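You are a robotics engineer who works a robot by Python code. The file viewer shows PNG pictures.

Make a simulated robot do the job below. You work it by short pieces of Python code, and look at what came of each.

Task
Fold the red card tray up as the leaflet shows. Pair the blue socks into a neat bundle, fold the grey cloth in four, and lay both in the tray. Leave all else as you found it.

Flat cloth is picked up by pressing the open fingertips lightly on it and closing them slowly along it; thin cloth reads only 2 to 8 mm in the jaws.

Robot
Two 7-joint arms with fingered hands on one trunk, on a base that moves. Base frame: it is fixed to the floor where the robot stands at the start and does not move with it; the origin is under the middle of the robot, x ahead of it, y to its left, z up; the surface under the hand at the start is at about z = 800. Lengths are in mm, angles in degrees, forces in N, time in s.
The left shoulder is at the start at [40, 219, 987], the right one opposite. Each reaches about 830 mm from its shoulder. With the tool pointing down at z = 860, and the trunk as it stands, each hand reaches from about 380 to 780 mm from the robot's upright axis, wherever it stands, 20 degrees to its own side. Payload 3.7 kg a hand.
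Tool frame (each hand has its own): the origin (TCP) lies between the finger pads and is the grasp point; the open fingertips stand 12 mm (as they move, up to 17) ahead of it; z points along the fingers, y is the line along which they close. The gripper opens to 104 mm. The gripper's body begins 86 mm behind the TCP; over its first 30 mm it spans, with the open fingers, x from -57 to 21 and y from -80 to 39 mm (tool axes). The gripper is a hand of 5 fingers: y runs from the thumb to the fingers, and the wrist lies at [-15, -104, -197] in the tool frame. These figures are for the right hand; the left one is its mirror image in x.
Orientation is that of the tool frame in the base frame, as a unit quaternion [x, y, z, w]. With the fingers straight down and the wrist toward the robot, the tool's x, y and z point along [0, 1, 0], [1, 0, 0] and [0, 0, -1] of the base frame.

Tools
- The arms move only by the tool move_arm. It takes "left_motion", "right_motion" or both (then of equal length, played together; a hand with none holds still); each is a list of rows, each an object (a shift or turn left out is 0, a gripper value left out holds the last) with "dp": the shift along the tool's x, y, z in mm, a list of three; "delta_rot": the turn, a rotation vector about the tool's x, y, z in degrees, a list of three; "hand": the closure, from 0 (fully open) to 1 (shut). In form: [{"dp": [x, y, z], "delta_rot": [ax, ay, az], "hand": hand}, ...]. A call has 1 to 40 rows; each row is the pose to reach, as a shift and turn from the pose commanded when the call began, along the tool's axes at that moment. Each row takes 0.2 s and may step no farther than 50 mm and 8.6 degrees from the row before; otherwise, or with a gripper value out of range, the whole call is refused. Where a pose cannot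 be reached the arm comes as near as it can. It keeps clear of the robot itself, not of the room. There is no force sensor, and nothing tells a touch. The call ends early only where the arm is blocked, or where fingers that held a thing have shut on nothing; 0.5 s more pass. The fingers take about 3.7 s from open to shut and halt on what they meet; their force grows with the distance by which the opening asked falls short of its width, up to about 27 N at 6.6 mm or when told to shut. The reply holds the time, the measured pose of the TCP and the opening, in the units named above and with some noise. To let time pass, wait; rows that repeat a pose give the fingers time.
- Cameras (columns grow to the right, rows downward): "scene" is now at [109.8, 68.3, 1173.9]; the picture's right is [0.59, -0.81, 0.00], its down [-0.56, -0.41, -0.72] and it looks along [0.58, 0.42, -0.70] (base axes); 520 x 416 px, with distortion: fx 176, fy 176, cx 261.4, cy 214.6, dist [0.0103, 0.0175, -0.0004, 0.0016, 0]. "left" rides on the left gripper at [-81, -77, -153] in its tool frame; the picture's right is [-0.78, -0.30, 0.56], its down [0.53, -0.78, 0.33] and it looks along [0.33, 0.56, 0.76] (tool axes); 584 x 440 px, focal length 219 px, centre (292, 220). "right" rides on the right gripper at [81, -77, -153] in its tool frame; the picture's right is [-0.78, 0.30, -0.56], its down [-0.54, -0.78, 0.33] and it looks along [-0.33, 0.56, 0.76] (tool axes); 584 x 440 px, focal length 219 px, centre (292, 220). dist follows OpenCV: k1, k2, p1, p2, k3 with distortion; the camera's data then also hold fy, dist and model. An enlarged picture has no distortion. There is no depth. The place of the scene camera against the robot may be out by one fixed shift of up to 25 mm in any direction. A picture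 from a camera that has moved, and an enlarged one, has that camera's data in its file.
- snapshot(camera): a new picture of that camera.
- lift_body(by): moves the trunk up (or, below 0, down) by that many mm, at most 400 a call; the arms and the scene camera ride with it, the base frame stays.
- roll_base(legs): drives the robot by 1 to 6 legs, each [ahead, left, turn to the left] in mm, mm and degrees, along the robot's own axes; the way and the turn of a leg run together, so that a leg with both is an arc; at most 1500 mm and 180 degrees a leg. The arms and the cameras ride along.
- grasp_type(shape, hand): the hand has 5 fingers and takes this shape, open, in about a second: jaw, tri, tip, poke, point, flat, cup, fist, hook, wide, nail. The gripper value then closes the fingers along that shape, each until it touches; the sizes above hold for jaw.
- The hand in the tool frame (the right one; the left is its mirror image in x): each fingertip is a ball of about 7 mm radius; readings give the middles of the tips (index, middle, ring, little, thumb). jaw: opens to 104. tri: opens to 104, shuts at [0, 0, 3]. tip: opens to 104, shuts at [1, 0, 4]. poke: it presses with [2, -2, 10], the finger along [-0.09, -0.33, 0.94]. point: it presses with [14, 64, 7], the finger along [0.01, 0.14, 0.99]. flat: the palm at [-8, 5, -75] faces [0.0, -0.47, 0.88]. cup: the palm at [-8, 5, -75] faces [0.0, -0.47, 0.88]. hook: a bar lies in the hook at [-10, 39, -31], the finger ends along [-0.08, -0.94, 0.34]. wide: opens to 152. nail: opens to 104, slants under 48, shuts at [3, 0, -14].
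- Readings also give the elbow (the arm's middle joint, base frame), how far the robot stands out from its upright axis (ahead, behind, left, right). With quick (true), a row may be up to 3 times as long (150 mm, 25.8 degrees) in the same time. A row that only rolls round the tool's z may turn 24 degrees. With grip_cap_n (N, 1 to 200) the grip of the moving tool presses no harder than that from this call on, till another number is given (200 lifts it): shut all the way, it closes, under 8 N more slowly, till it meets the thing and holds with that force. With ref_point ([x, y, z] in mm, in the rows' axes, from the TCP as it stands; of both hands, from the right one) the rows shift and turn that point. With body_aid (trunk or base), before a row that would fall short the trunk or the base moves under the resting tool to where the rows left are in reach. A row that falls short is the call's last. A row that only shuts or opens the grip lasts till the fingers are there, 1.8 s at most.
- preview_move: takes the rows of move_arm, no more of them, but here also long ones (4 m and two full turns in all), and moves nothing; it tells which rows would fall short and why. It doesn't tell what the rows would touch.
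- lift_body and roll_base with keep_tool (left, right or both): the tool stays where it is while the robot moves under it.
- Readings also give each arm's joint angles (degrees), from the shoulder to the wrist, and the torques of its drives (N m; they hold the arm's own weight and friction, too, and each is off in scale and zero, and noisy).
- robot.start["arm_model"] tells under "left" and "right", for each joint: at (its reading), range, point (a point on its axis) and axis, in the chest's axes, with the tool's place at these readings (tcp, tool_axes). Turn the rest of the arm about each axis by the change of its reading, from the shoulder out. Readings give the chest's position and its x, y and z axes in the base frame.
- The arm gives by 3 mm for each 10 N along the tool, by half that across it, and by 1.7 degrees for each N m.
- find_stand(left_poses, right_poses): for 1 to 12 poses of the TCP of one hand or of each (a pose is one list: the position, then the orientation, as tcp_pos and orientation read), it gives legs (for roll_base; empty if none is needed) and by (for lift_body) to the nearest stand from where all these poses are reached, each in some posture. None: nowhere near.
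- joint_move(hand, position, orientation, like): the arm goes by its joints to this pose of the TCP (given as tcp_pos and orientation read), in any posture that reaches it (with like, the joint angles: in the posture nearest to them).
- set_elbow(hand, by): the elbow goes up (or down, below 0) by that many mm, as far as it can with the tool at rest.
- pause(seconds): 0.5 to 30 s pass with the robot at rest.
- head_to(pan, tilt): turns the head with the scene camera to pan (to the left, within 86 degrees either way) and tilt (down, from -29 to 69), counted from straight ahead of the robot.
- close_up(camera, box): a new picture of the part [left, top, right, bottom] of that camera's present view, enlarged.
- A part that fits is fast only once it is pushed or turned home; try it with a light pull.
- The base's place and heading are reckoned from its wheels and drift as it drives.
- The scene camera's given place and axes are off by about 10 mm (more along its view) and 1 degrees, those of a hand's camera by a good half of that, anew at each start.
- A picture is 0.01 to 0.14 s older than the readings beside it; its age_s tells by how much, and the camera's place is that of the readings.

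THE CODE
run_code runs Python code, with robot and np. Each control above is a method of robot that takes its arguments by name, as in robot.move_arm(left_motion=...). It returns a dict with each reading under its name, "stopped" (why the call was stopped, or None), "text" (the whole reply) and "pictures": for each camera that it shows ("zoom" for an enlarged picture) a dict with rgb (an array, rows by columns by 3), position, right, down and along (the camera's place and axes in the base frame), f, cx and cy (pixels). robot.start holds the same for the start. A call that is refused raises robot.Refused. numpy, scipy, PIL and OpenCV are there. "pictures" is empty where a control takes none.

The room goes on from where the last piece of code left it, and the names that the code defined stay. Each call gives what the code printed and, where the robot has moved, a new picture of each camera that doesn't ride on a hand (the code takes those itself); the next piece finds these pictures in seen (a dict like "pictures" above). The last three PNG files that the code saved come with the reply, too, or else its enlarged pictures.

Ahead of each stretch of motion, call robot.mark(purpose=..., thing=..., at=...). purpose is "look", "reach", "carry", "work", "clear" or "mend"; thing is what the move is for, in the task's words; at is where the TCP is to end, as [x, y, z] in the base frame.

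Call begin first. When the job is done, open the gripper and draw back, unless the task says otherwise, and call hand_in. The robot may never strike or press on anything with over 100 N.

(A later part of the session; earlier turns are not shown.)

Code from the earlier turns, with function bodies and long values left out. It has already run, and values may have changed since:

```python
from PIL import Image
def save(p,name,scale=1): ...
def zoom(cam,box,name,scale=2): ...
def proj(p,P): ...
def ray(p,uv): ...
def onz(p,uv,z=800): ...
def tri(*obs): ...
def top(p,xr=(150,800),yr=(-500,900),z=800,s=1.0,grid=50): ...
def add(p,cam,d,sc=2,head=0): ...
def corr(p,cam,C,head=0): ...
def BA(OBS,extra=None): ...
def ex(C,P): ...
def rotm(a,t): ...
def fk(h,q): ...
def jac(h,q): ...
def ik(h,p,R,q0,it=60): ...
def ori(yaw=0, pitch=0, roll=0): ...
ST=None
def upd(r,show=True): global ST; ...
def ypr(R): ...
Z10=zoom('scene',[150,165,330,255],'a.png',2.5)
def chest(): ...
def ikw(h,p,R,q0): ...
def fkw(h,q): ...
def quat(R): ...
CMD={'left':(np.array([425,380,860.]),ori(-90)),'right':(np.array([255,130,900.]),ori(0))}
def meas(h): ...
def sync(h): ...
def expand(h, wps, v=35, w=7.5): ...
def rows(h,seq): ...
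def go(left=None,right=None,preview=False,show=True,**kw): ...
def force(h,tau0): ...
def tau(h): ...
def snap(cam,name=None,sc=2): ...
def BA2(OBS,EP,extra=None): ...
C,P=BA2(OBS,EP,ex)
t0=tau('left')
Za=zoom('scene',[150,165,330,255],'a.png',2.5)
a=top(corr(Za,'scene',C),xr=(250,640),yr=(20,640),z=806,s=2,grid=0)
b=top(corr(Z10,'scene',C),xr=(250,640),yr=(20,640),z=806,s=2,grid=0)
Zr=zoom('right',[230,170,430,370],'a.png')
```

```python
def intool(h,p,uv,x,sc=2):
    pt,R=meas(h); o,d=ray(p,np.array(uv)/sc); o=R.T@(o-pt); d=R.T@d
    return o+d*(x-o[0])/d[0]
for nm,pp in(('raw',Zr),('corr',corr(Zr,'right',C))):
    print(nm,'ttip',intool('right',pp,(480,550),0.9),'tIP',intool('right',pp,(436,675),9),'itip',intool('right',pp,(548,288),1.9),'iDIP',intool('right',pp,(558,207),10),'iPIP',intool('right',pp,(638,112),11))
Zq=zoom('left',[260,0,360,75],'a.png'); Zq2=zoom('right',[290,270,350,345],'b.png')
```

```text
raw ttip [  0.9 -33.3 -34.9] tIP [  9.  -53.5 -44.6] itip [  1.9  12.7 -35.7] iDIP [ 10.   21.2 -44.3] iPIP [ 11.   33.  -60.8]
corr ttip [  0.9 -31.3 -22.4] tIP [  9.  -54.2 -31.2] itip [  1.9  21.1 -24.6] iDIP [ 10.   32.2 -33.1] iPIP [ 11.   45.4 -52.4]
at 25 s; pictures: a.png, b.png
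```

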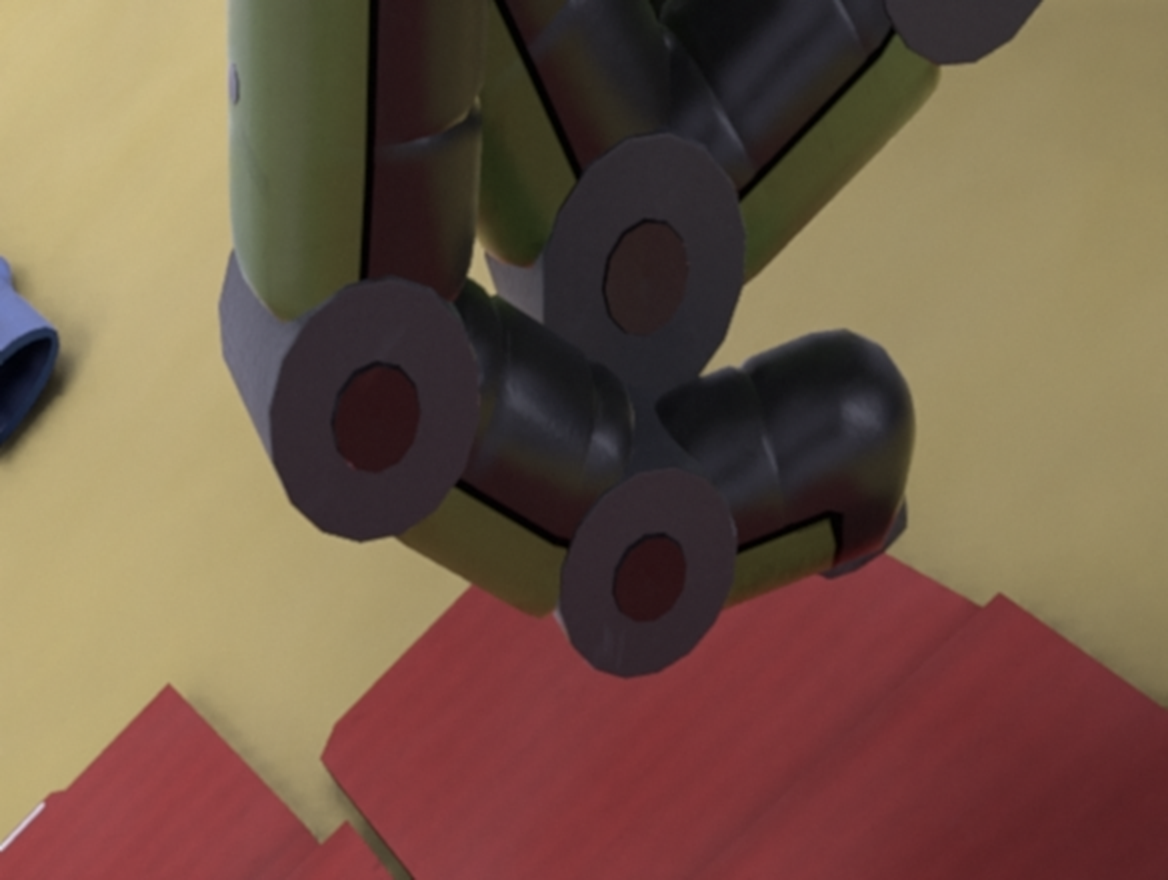

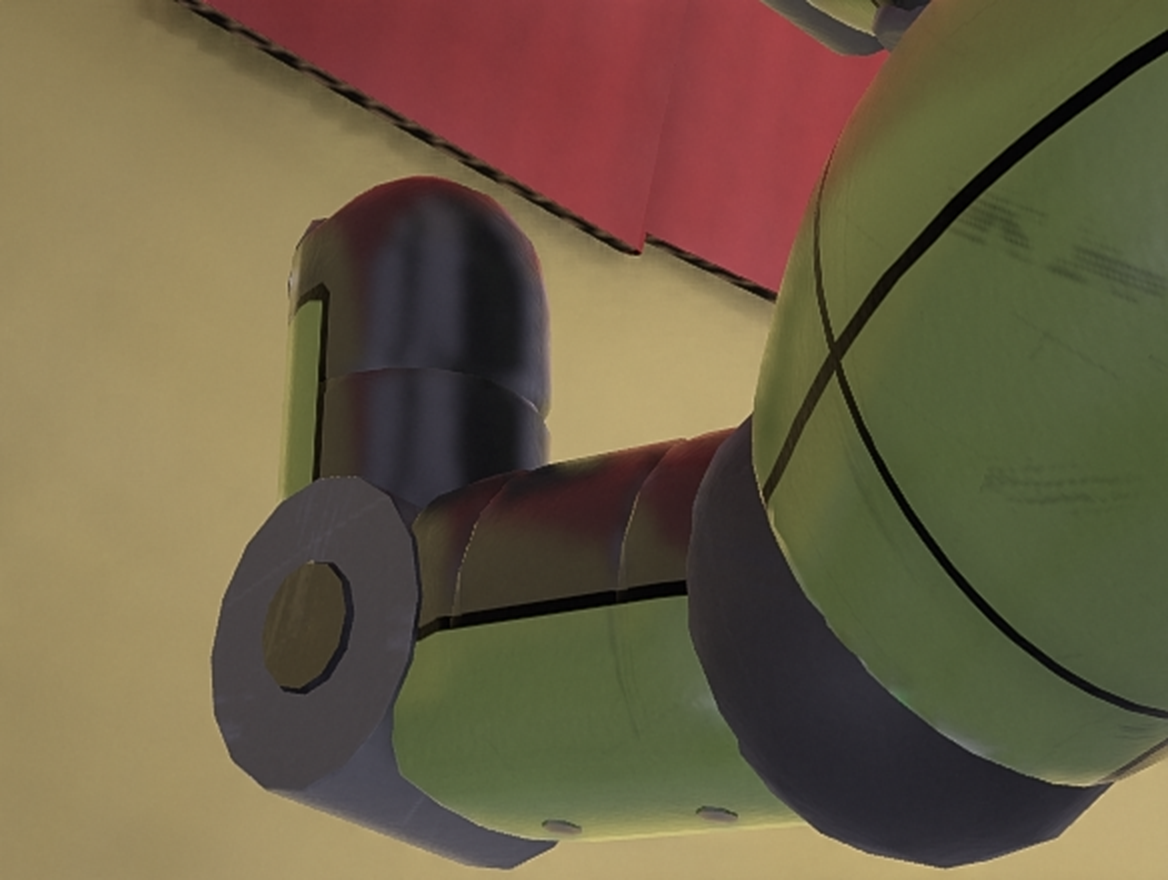

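```python
TH=np.array([0.9,-27,-15.9]); IX=np.array([1.9,26.9,-13.8])
def at(pt,target,R,**k): return dict(p=np.array(target,float)-R@pt,R=R,**k)
def tip(h,i):
    p,R=meas(h); return p+R@np.array(ST[h+'_fingertips'][i])
R8=ori(0,8)
go(right=[at(TH,[273,235,826],R8,v=10)])
t0=tau('right')
for z in np.arange(823,803,-2.):
    go(right=[at(TH,[273,235,z],R8)],show=False)
    e=meas('right')[0]-CMD['right'][0]; F=force('right',t0)
    print(z,e,F,tip('right',4),np.array(ST['right_fingertips'])[[0,4]].ravel())
    if e[2]>0.9 or F[2]>3 or abs(ST['right_fingertips'][4][2]-TH[2])>1: break
Zq2=zoom('right',[270,240,390,360],'b.png')
```

```text
left [440.6 384.9 820. ] err [ 0.6 -0.1  3. ] ypr [-90.1   1.8   0.2] w 97.5 q [ 63.  26. -56.  51.  95. -79. -76.]
right [302.6 234.1 814. ] err [ 0.6  0.  -0. ] ypr [ 0.3  7.7 -0.3] w 36.6 q [ 61.  18. -91. 112.  16. -93.  91.]
t 26.5
823.0 [-0.4 -0.2  0.2] [-1.4 -0.2  1.1] [273.7 234.9 822.9] [  0.7  25.5 -13.6   1.1 -26.1 -15.3]
821.0 [0.2 0.2 0.1] [-0.7 -0.6  0.7] [274.3 235.3 820.8] [  0.7  25.5 -13.6   1.1 -26.1 -15.3]
819.0 [-0.1 -0.2  0.4] [-1.4 -0.2  1.4] [274.  234.9 819.1] [  0.7  25.5 -13.6   1.1 -26.1 -15.3]
817.0 [ 0.5 -0.4 -0.2] [-0.7 -0.3  0.6] [274.6 234.7 816.5] [  0.7  25.5 -13.6   1.1 -26.1 -15.3]
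815.0 [ 0.  -0.3 -0.3] [-0.4 -0.3  0.5] [274.1 234.8 814.4] [  0.7  25.5 -13.6   1.1 -26.1 -15.3]
813.0 [ 0.3 -0.3 -0.7] [-0.1 -0.1  0.1] [274.4 234.8 812. ] [  0.7  25.5 -13.6   1.1 -26.1 -15.3]
811.0 [ 0.1  0.5 -0. ] [-0.2 -0.2  0.2] [274.2 235.6 810.7] [  0.7  25.5 -13.6   1.1 -26.1 -15.3]
809.0 [-0.4 -0.2 -0.4] [-0.2  0.5  0.3] [273.7 234.9 808.3] [  0.7  25.5 -13.6   1.1 -26.1 -15.3]
807.0 [0.4 0.1 0.1] [-0.6  0.2  0.3] [274.5 235.2 806.8] [  0.7  25.5 -13.6   1.1 -26.1 -15.3]
805.0 [-0.2  0.1  0.3] [-1.5  0.4  2.4] [273.9 235.2 805. ] [  0.7  25.5 -13.6   1.1 -26.1 -15.3]
at 33 s; pictures: scene, b.png
```

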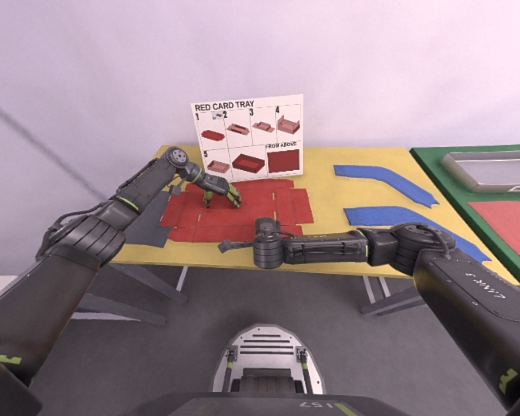

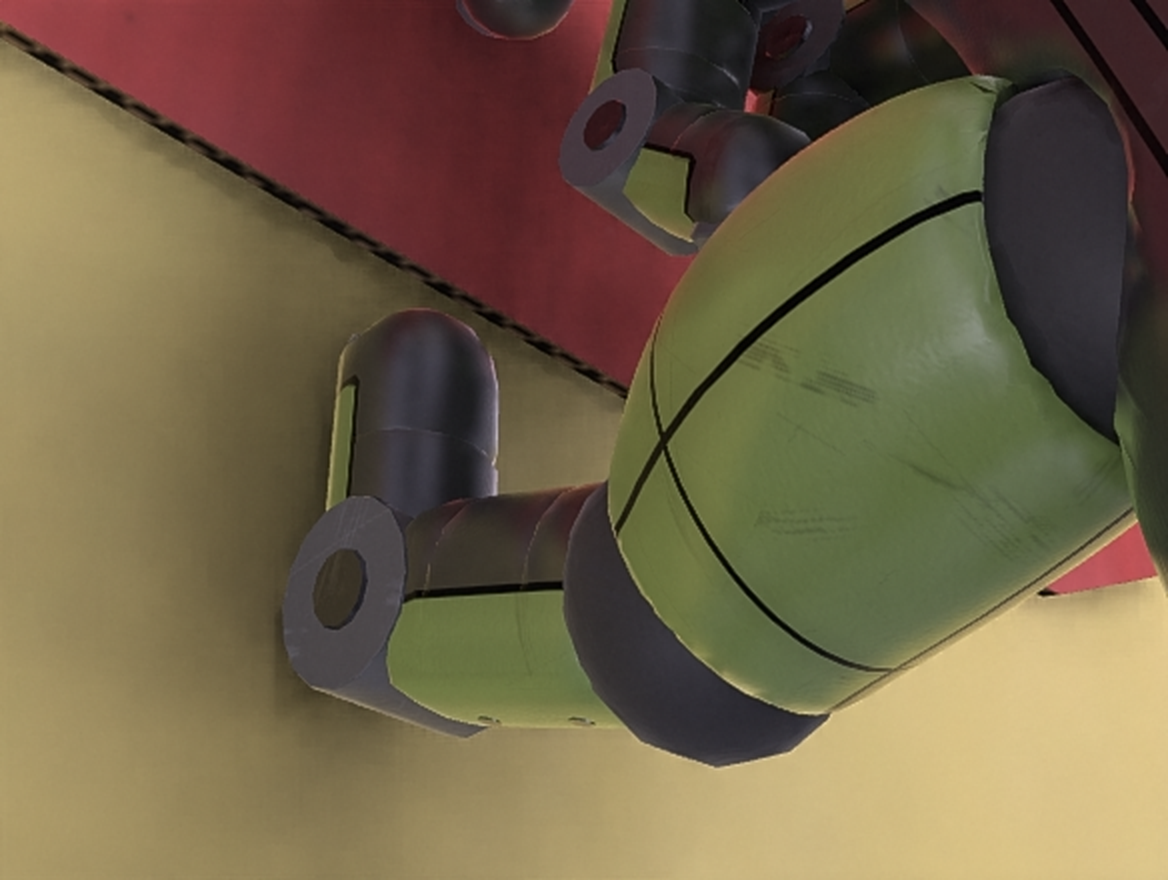

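```python
print(ST['left_fingertips'],ST['left_width'])
robot.mark(purpose='work',thing='near long wall of the red card tray',at=[315,234,792])
def rep(h,i,t0):
    e=meas(h)[0]-CMD[h][0]; F=force(h,t0); print('e',e,'F',F,'tip',tip(h,i),np.array(ST[h+'_fingertips'])[[0,4]].ravel(),'ypr',ypr(meas(h)[1])); return e,F
go(right=[at(TH,[273,235,803.5],R8)],show=False); rep('right',4,t0)
go(right=[at(TH,[279,235,803.5],R8,v=3)],show=False); rep('right',4,t0)
Zq2=zoom('right',[270,240,390,360],'b.png')
```

```text
[[-5.3, 57.8, 3.4], [11.0, 59.3, 4.3], [28.6, 59.9, 0.1], [43.4, 57.1, -19.0], [-0.2, -60.6, 2.0]] 103.8
e [ 0.1 -0.4  2. ] F [-0.5  0.2  4.2] tip [274.7 235.8 804.9] [  0.7  25.5 -13.6   2.2 -25.6 -14.9] ypr [ 0.3  7.6 -0.2]
e [-0.5  0.1  2.1] F [-1.6 -0.   4.4] tip [278.6 236.3 804.8] [  0.7  25.5 -13.6   2.2 -27.2 -14.9] ypr [ 0.3  7.6 -0.2]
at 34 s; pictures: scene, b.png
```

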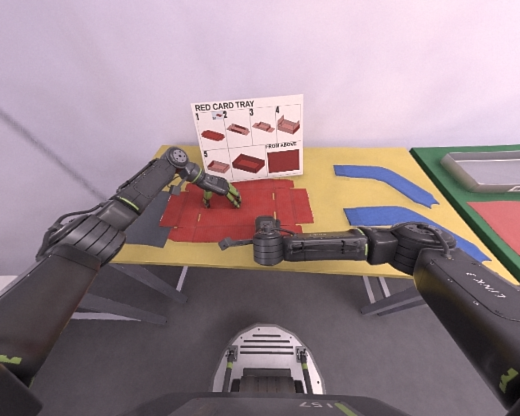

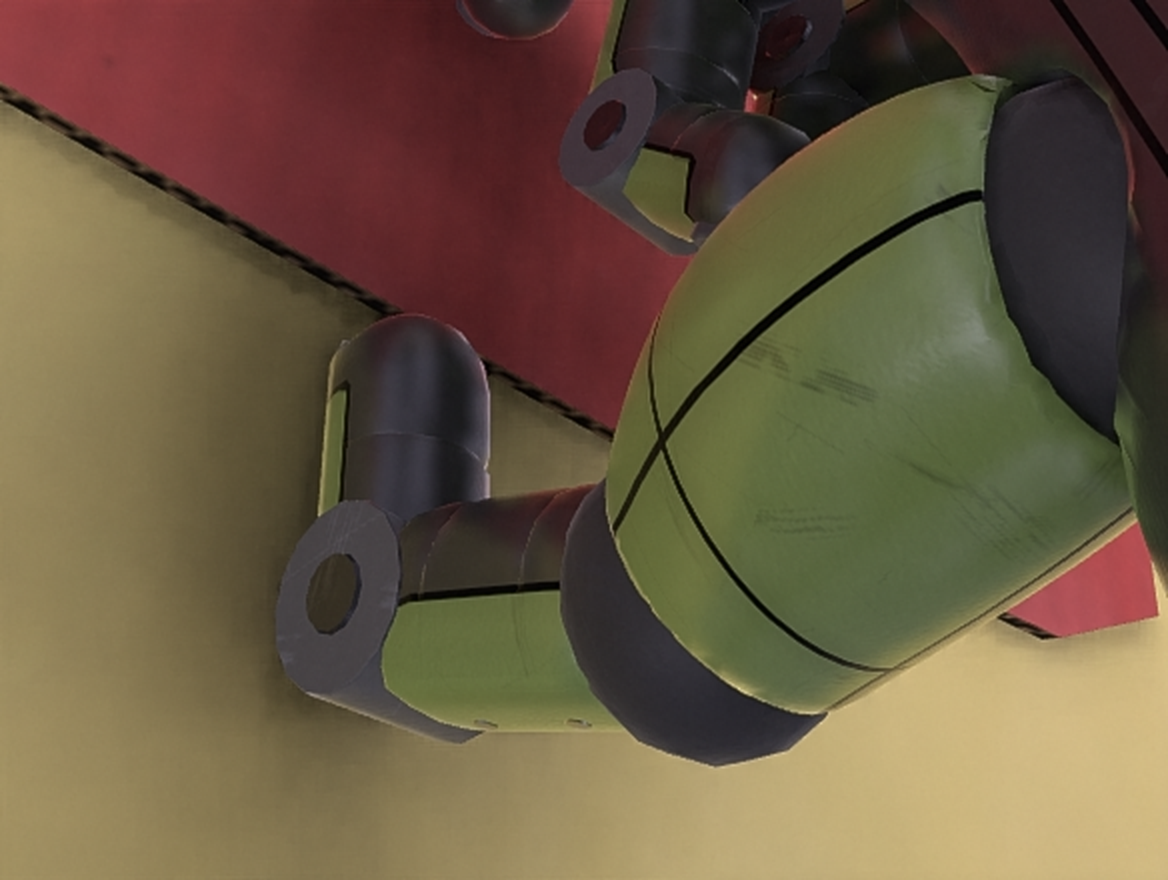

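```python
for x in (282,284.5,287,289.5,292):
    go(right=[at(TH,[x,235,803.8],R8,v=3)],show=False); print(x,end=' '); e,F=rep('right',4,t0)
    if F[0]<-4 or e[0]<-1.5: break
Zq2=zoom('right',[270,240,390,360],'b.png')
```

```text
282 e [-0.1  0.1  1.7] F [-2.4 -0.   4.2] tip [282.8 234.9 805.5] [  0.7  25.5 -13.6   0.8 -26.3 -15.5] ypr [ 0.3  7.5 -0.2]
284.5 e [-1.2  0.   2.1] F [-3.6 -0.2  4.5] tip [283.5 235.1 805.6] [  0.7  25.5 -13.6   1.2 -27.  -15.3] ypr [ 0.4  7.5 -0.2]
287 e [-2.  -0.1  2.4] F [-6.2 -1.   5.6] tip [285.2 235.3 805.7] [  0.7  25.5 -13.6   1.2 -27.  -15.3] ypr [-0.1  7.7 -0.2]
at 38 s; pictures: scene, b.png
```

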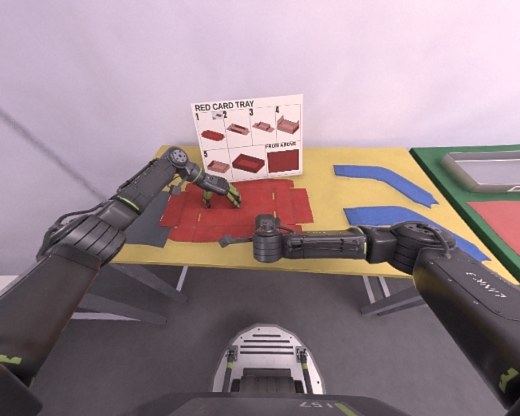

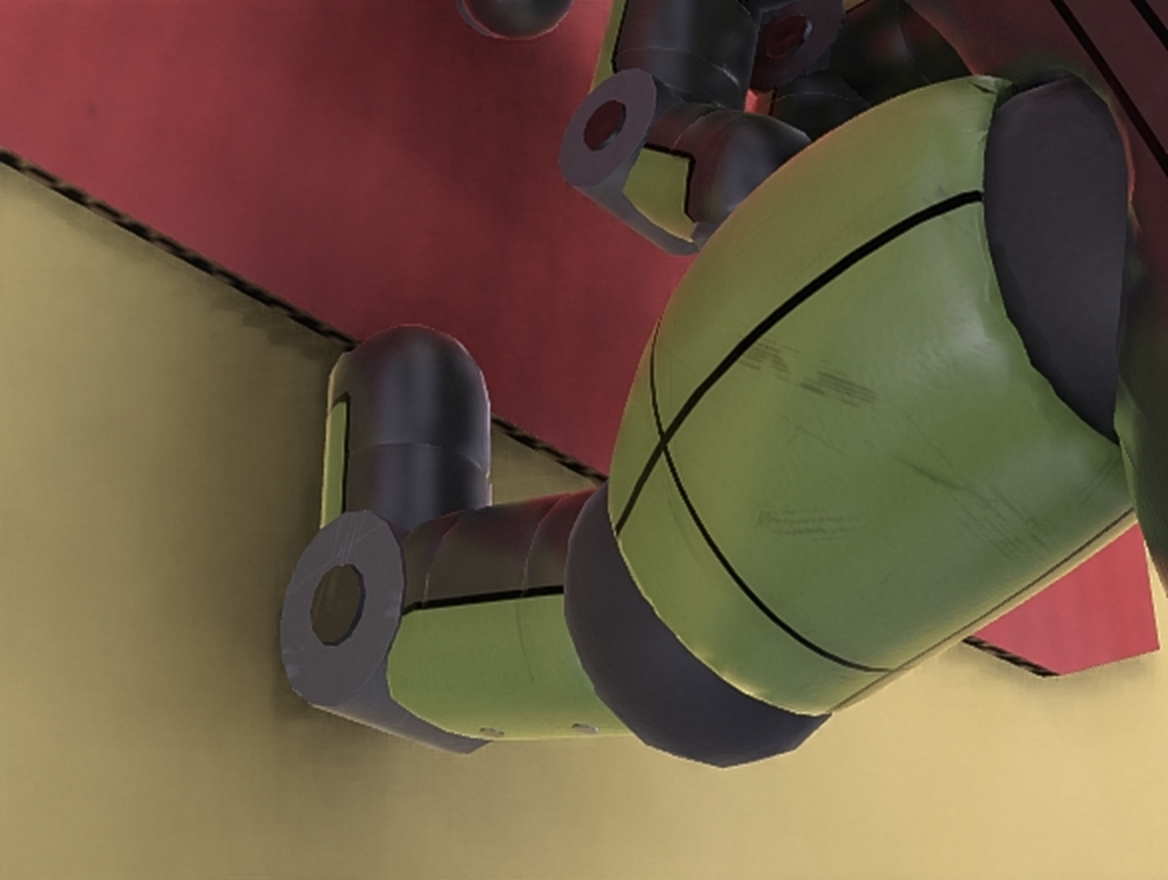

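```python
def arcN(th,pre=2.5):
    t=np.radians(th); return [351.5-63*np.cos(t)-4+pre,235,799+63*np.sin(t)+6]
robot.mark(purpose='work',thing='near long wall of the red card tray',at=[395,234,845])
go(right=[at(TH,arcN(th),ori(0,8+th*0.6)) for th in (2,5,9,13,17)],show=False); rep('right',4,t0)
Zq2=zoom('right',[200,170,420,390],'b.png'); Lp=snap('left','l.png')
```

```text
e [0.4 0.4 0.6] F [-1.5 -0.4  1.3] tip [291.7 236.1 823.4] [  0.7  25.5 -13.6   1.7 -25.7 -14.9] ypr [-0.1 18.2  0.3]
at 40 s; pictures: scene, b.png, l.png
```

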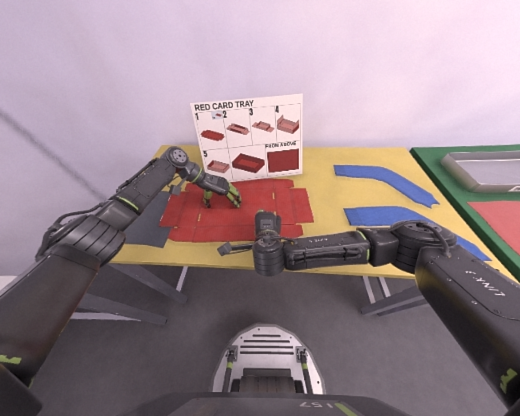

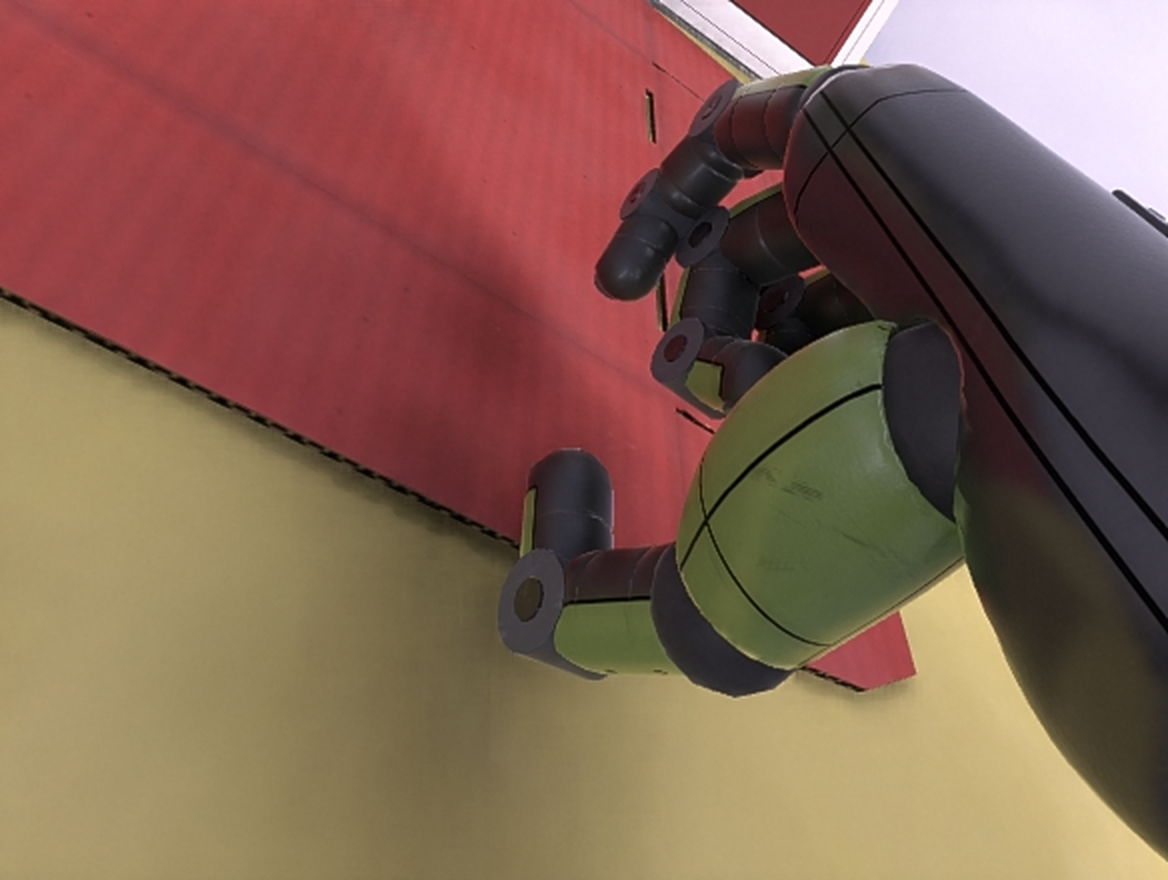

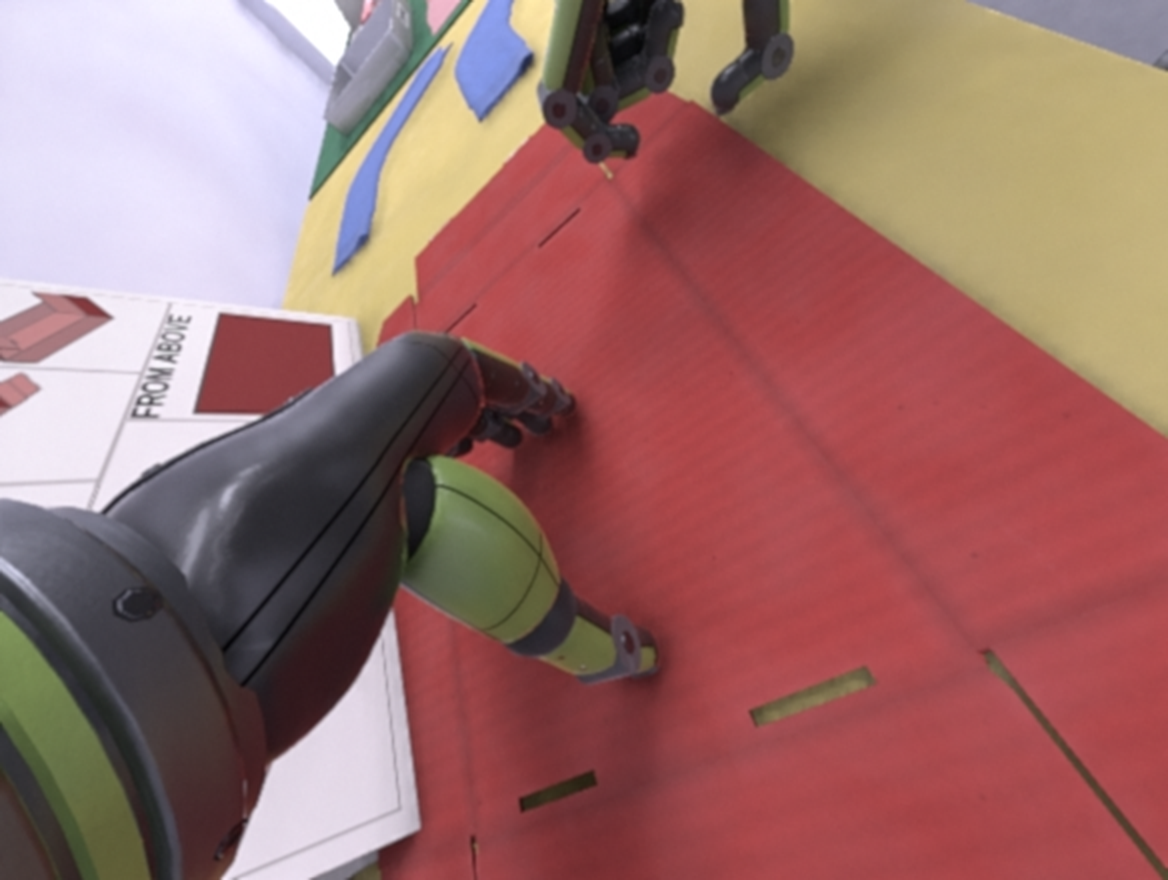

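```python
print(ST['left_fingertips'],ST['left_width'],meas('left')[0])
Zq=zoom('left',[335,10,410,70],'a.png'); Zq2=zoom('left',[290,290,350,355],'b.png'); Zs=zoom('scene',[180,165,260,225],'c.png')
```

```text
[[-5.3, 57.8, 3.4], [10.8, 59.7, 4.4], [28.6, 59.9, 0.1], [43.4, 57.1, -19.0], [-1.3, -54.0, 1.6]] 93.6 [441.7 384.9 820.1]
at 42 s; pictures: a.png, b.png, c.png
```

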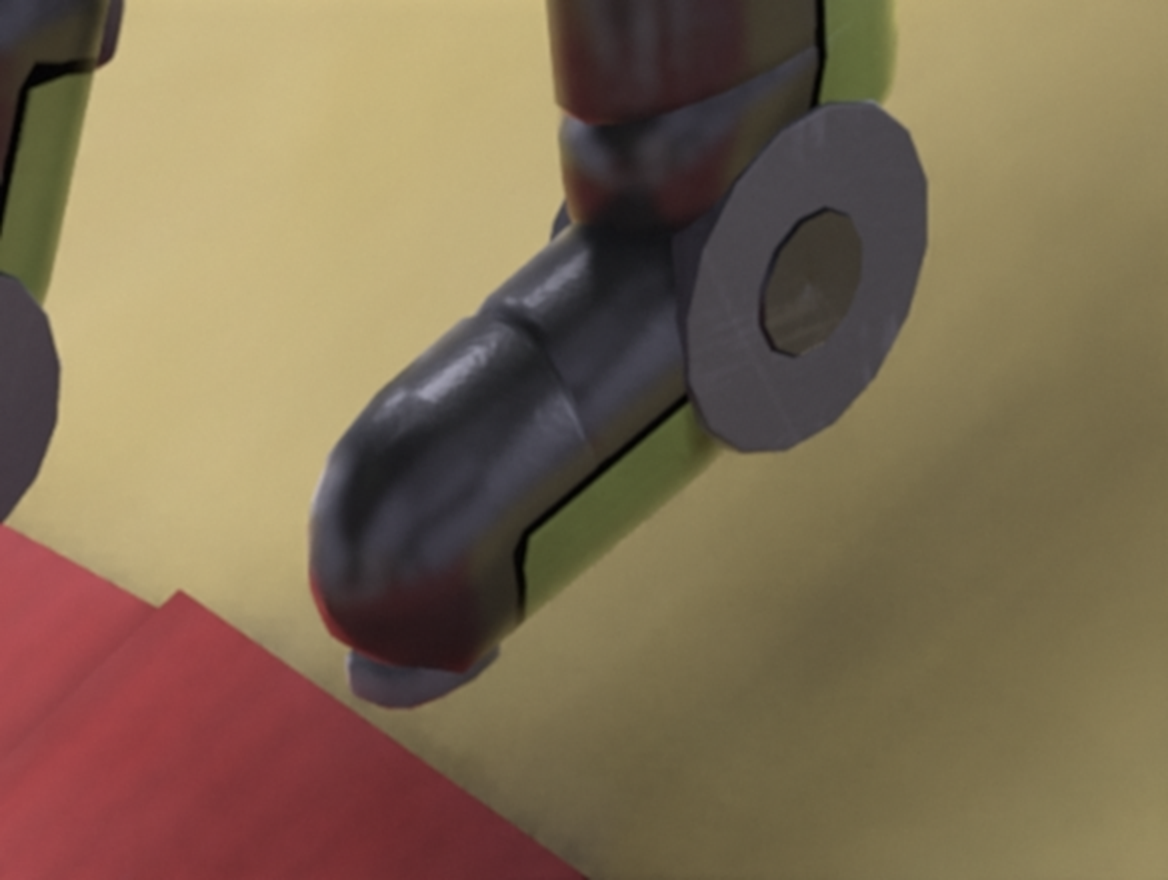

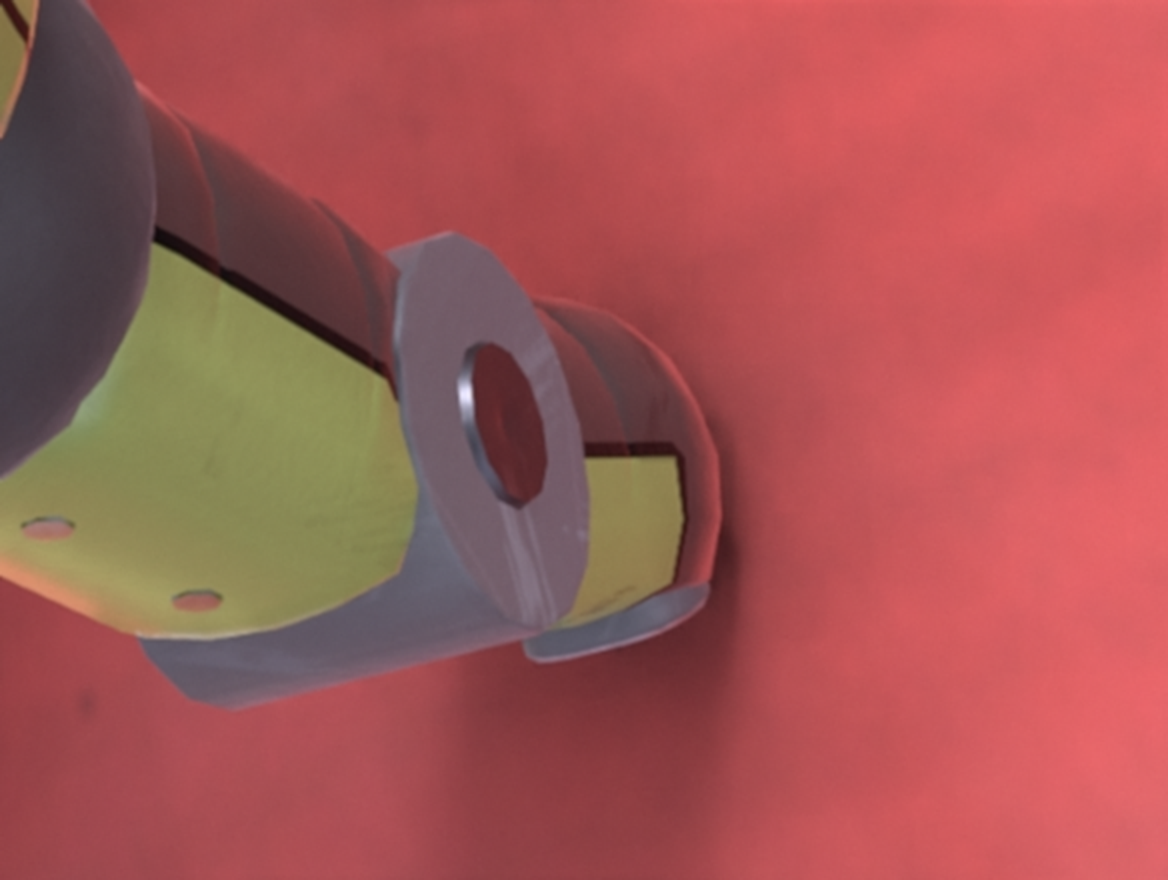

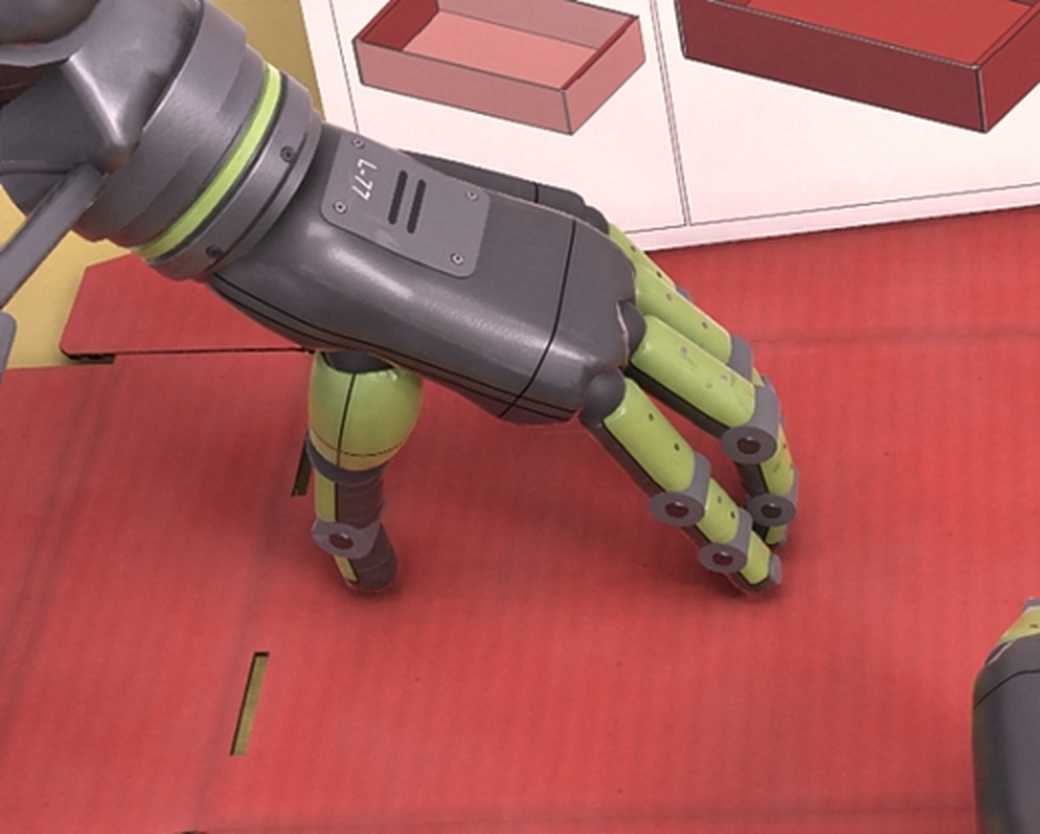

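```python
robot.mark(purpose='mend',thing='near long wall of the red card tray',at=[305,234,793])
R5=ori(0,5)
go(left=[dict(p=[440,375,835],R=ori(-90,0),n=3)],right=[at(TH,[275,235,815],R5,n=4)],show=False)
r=upd(robot.grasp_type(shape='wide',hand='left'),False); print(r['left_fingertips'],r['left_width'],r['right_width'])
ft=np.array(r['left_fingertips'])
```

```text
[[-6.3, 82.5, -13.8], [10.6, 81.2, -12.4], [28.0, 79.8, -13.0], [45.3, 74.0, -33.2], [0.2, -83.6, -14.4]] 150.9 36.3
at 45 s; pictures: scene
```

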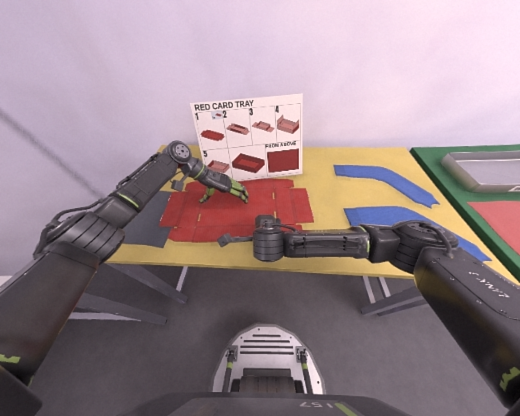

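```python
go(left=[dict(p=[440,372,808],R=ori(-90,0.5),v=12)],right=[at(TH,[277,235,808],R5,v=4)],show=False)
t0=tau('right'); tl=tau('left')
go(left=[dict(p=[440,372,800.5],v=3)],right=[at(TH,[279,235,803],R5,v=2)],show=False)
rep('left',4,tl); rep('right',4,t0)
for x in (283,285.5,288,290):
    go(right=[at(TH,[x,235,803],R5,v=3)],show=False); print(x,end=' '); e,F=rep('right',4,t0)
    if F[0]<-5.5 or e[0]<-2.2: break
Zq2=zoom('right',[280,260,360,320],'b.png'); Lp=snap('left','l.png')
```

```text
e [-0.1  0.8  1.4] F [0.1 0.9 2.8] tip [439.7 457.5 816.3] [ -6.2  83.1 -14.6   0.1 -84.4 -15.9] ypr [-89.8   1.   -0. ]
e [-0.1  0.   2.2] F [-2.3 -0.6  5.3] tip [280.  233.5 805.8] [  2.5  26.5 -13.5  -0.5 -25.9 -16.4] ypr [0.1 5.  0.2]
283 e [-0.9  0.   2.5] F [-2.5 -0.3  5.1] tip [283.5 234.8 804.3] [  0.6  25.4 -14.1   0.8 -25.8 -14.5] ypr [0.1 4.9 0.2]
285.5 e [-0.6  0.   2.6] F [-3.6 -1.   6.6] tip [286.3 236.  804.2] [  0.6  25.4 -14.1   2.  -25.8 -14.3] ypr [0.1 4.9 0.2]
288 e [-0.8  0.2  3.4] F [-5.9 -1.4  8.1] tip [286.7 234.8 804.7] [  0.6  25.4 -14.1   0.6 -27.7 -14.2] ypr [0.1 4.9 0.3]
at 49 s; pictures: scene, b.png, l.png
```

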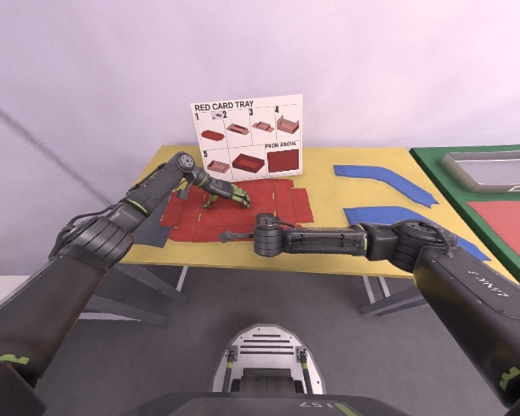

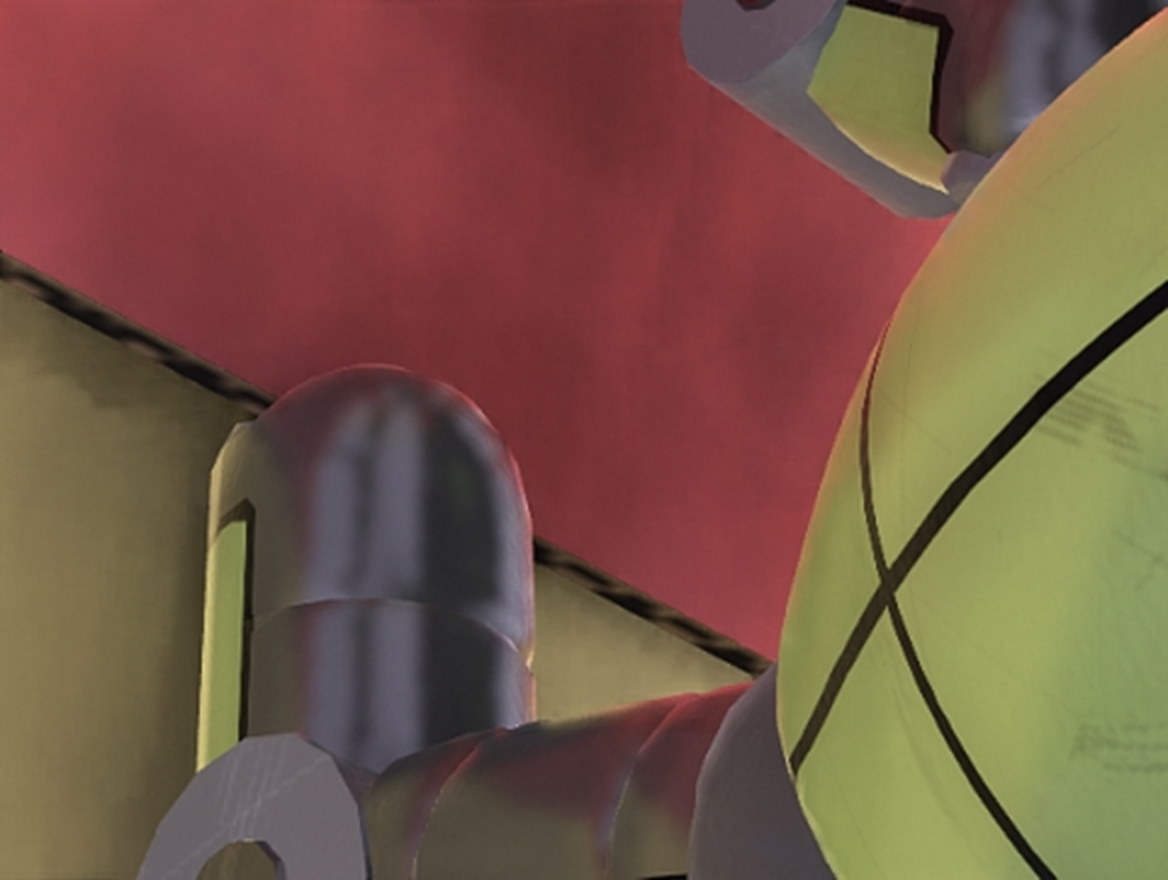

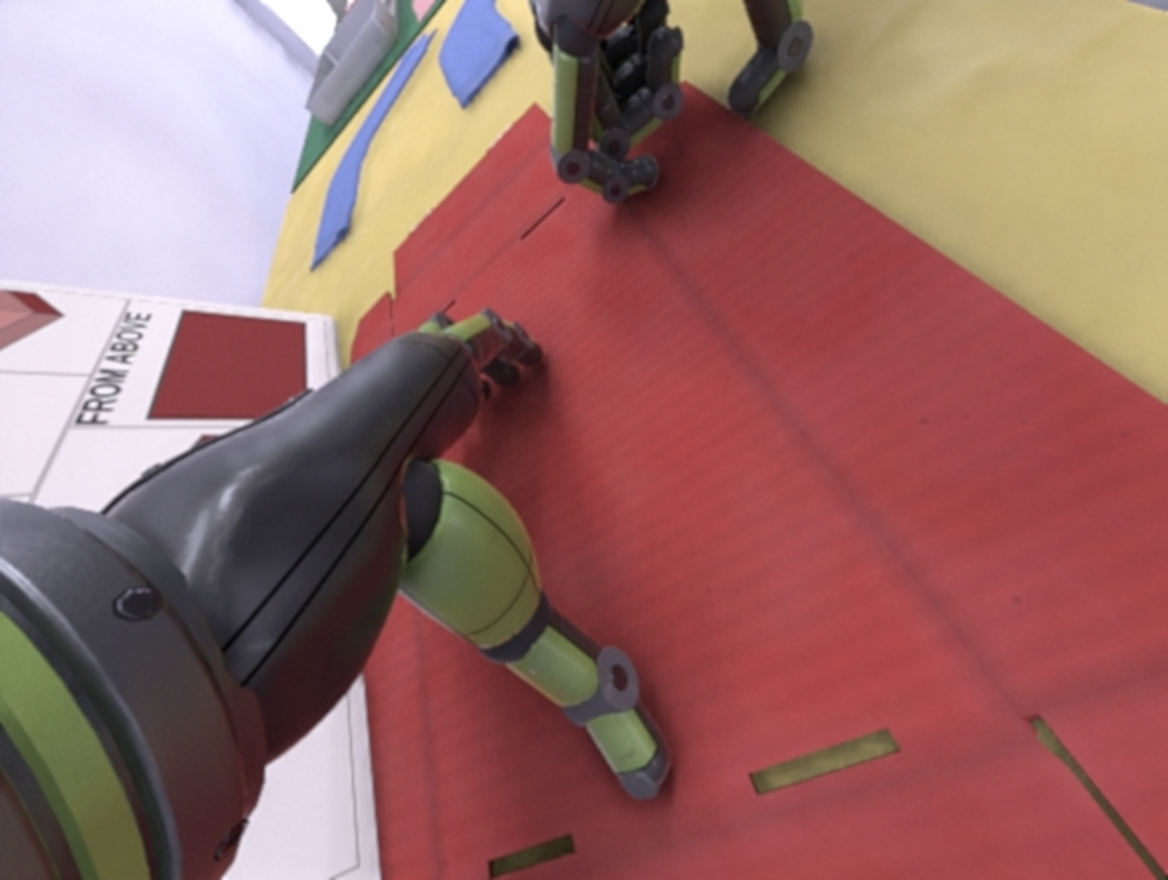

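```python
go(left=[dict(p=[440,372,796],v=3)],show=False); rep('left',4,tl); rep('right',4,t0)
Zq=zoom('left',[345,25,405,75],'a.png');Zq2=zoom('left',[280,65,350,120],'b.png')
```

```text
e [0.5 0.3 6. ] F [-0.1  1.2  9.3] tip [439.4 457.1 814.4] [ -6.2  83.1 -14.6  -0.7 -84.5 -14.1] ypr [-89.8   1.1   0.2]
e [-1.4  0.4  3.2] F [-5.4 -1.1  6.4] tip [287.4 235.8 805.5] [  0.6  25.4 -14.1   1.4 -26.3 -15.1] ypr [0.1 4.9 0.3]
at 50 s; pictures: scene, a.png, b.png
```

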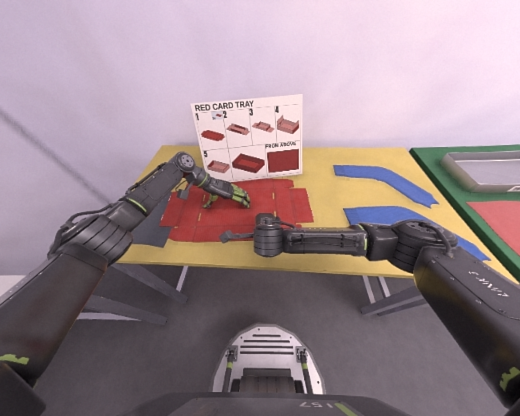

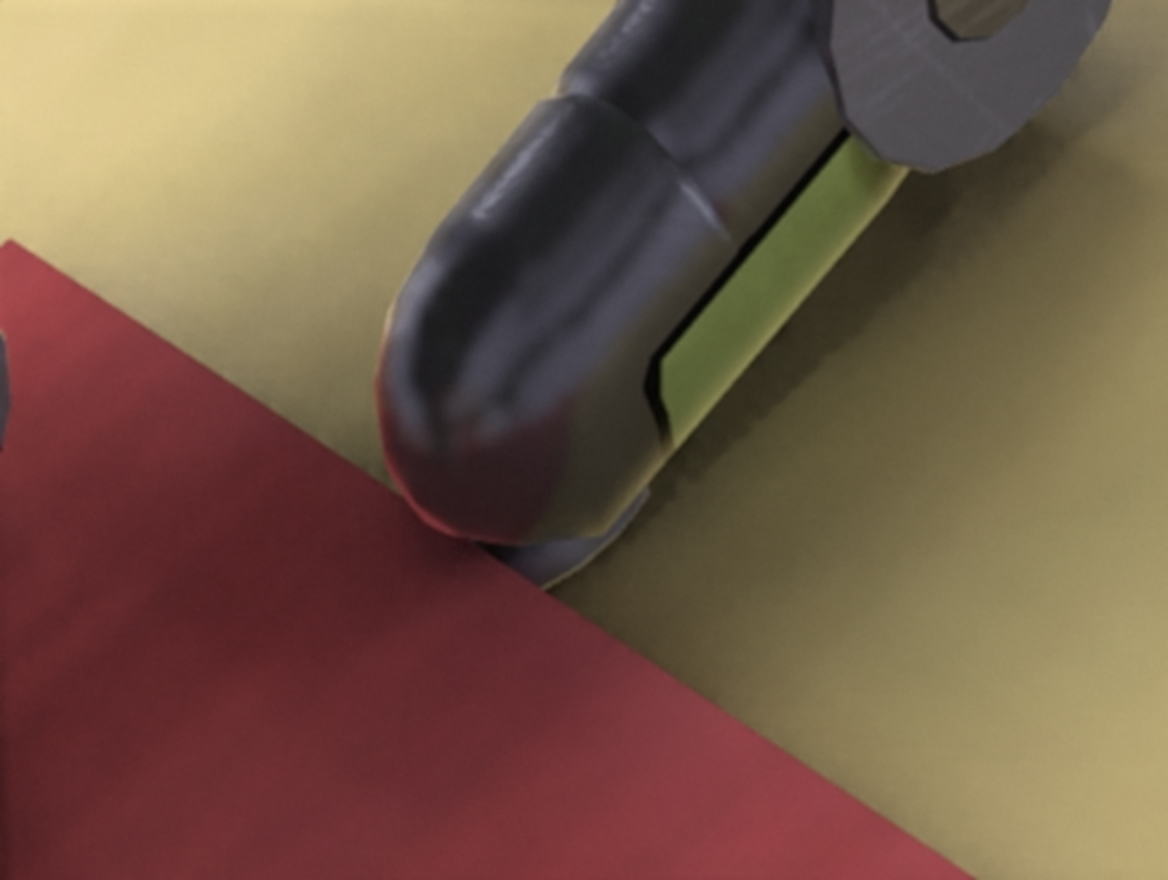

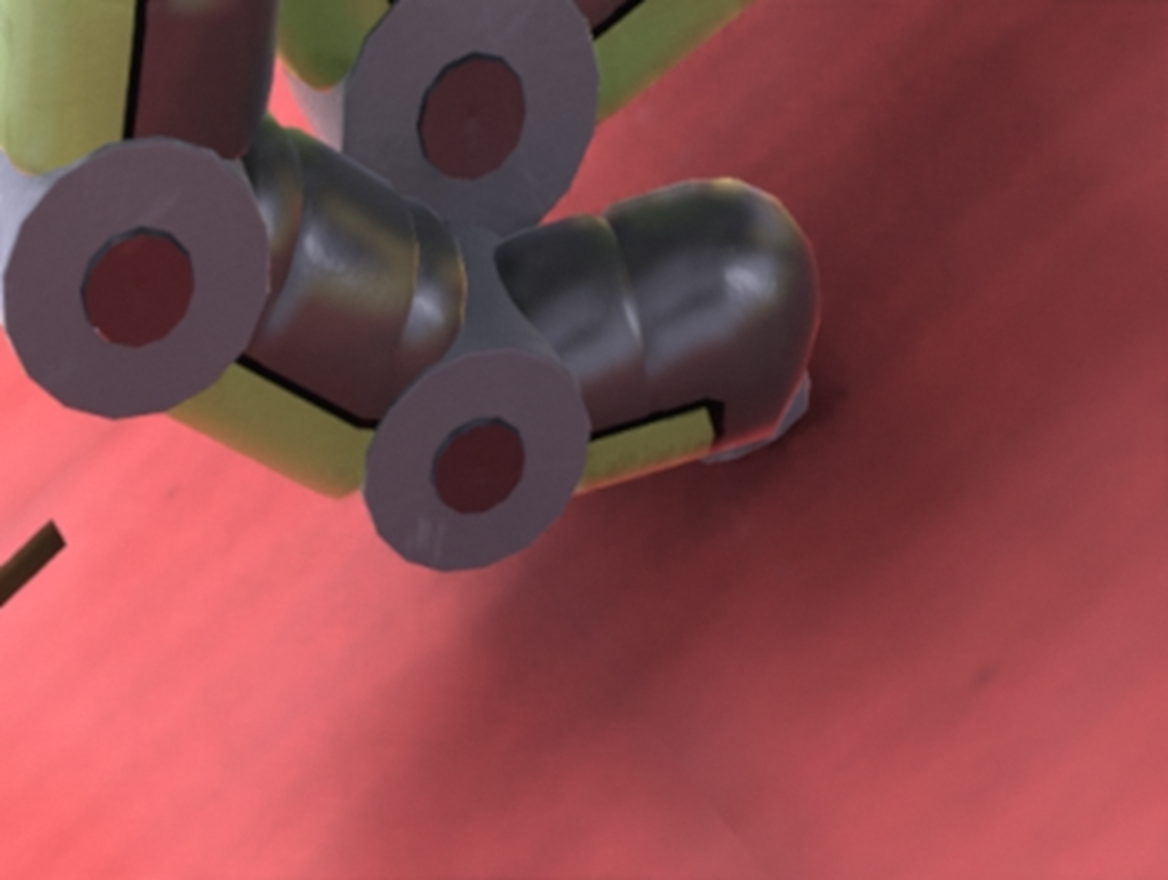

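```python
robot.mark(purpose='work',thing='near long wall of the red card tray',at=[318,234,800])
go(right=[at(TH,[290.5,235,803.5],R5,v=3)],show=False); rep('right',4,t0)
Zq=zoom('left',[335,15,415,85],'a.png',1.5)
go(right=[at(TH,[291,235,811],R5,v=2)],show=False); rep('right',4,t0)
Zq=zoom('left',[335,15,415,85],'b.png',1.5); Zq2=zoom('right',[200,170,420,390],'c.png')
```

```text
e [-2.5  0.1  2.2] F [-7.6 -2.1  5.5] tip [288.8 235.5 805.1] [  0.6  25.4 -14.1   1.4 -26.3 -15.1] ypr [0.1 4.8 0.2]
e [-2.4 -0.6 -1.3] F [-4.8 -0.9 -1.6] tip [289.9 235.2 807.4] [  0.6  25.4 -14.1   1.8 -25.9 -13.5] ypr [0.1 4.9 0.1]
at 52 s; pictures: scene, a.png, b.png, c.png
```

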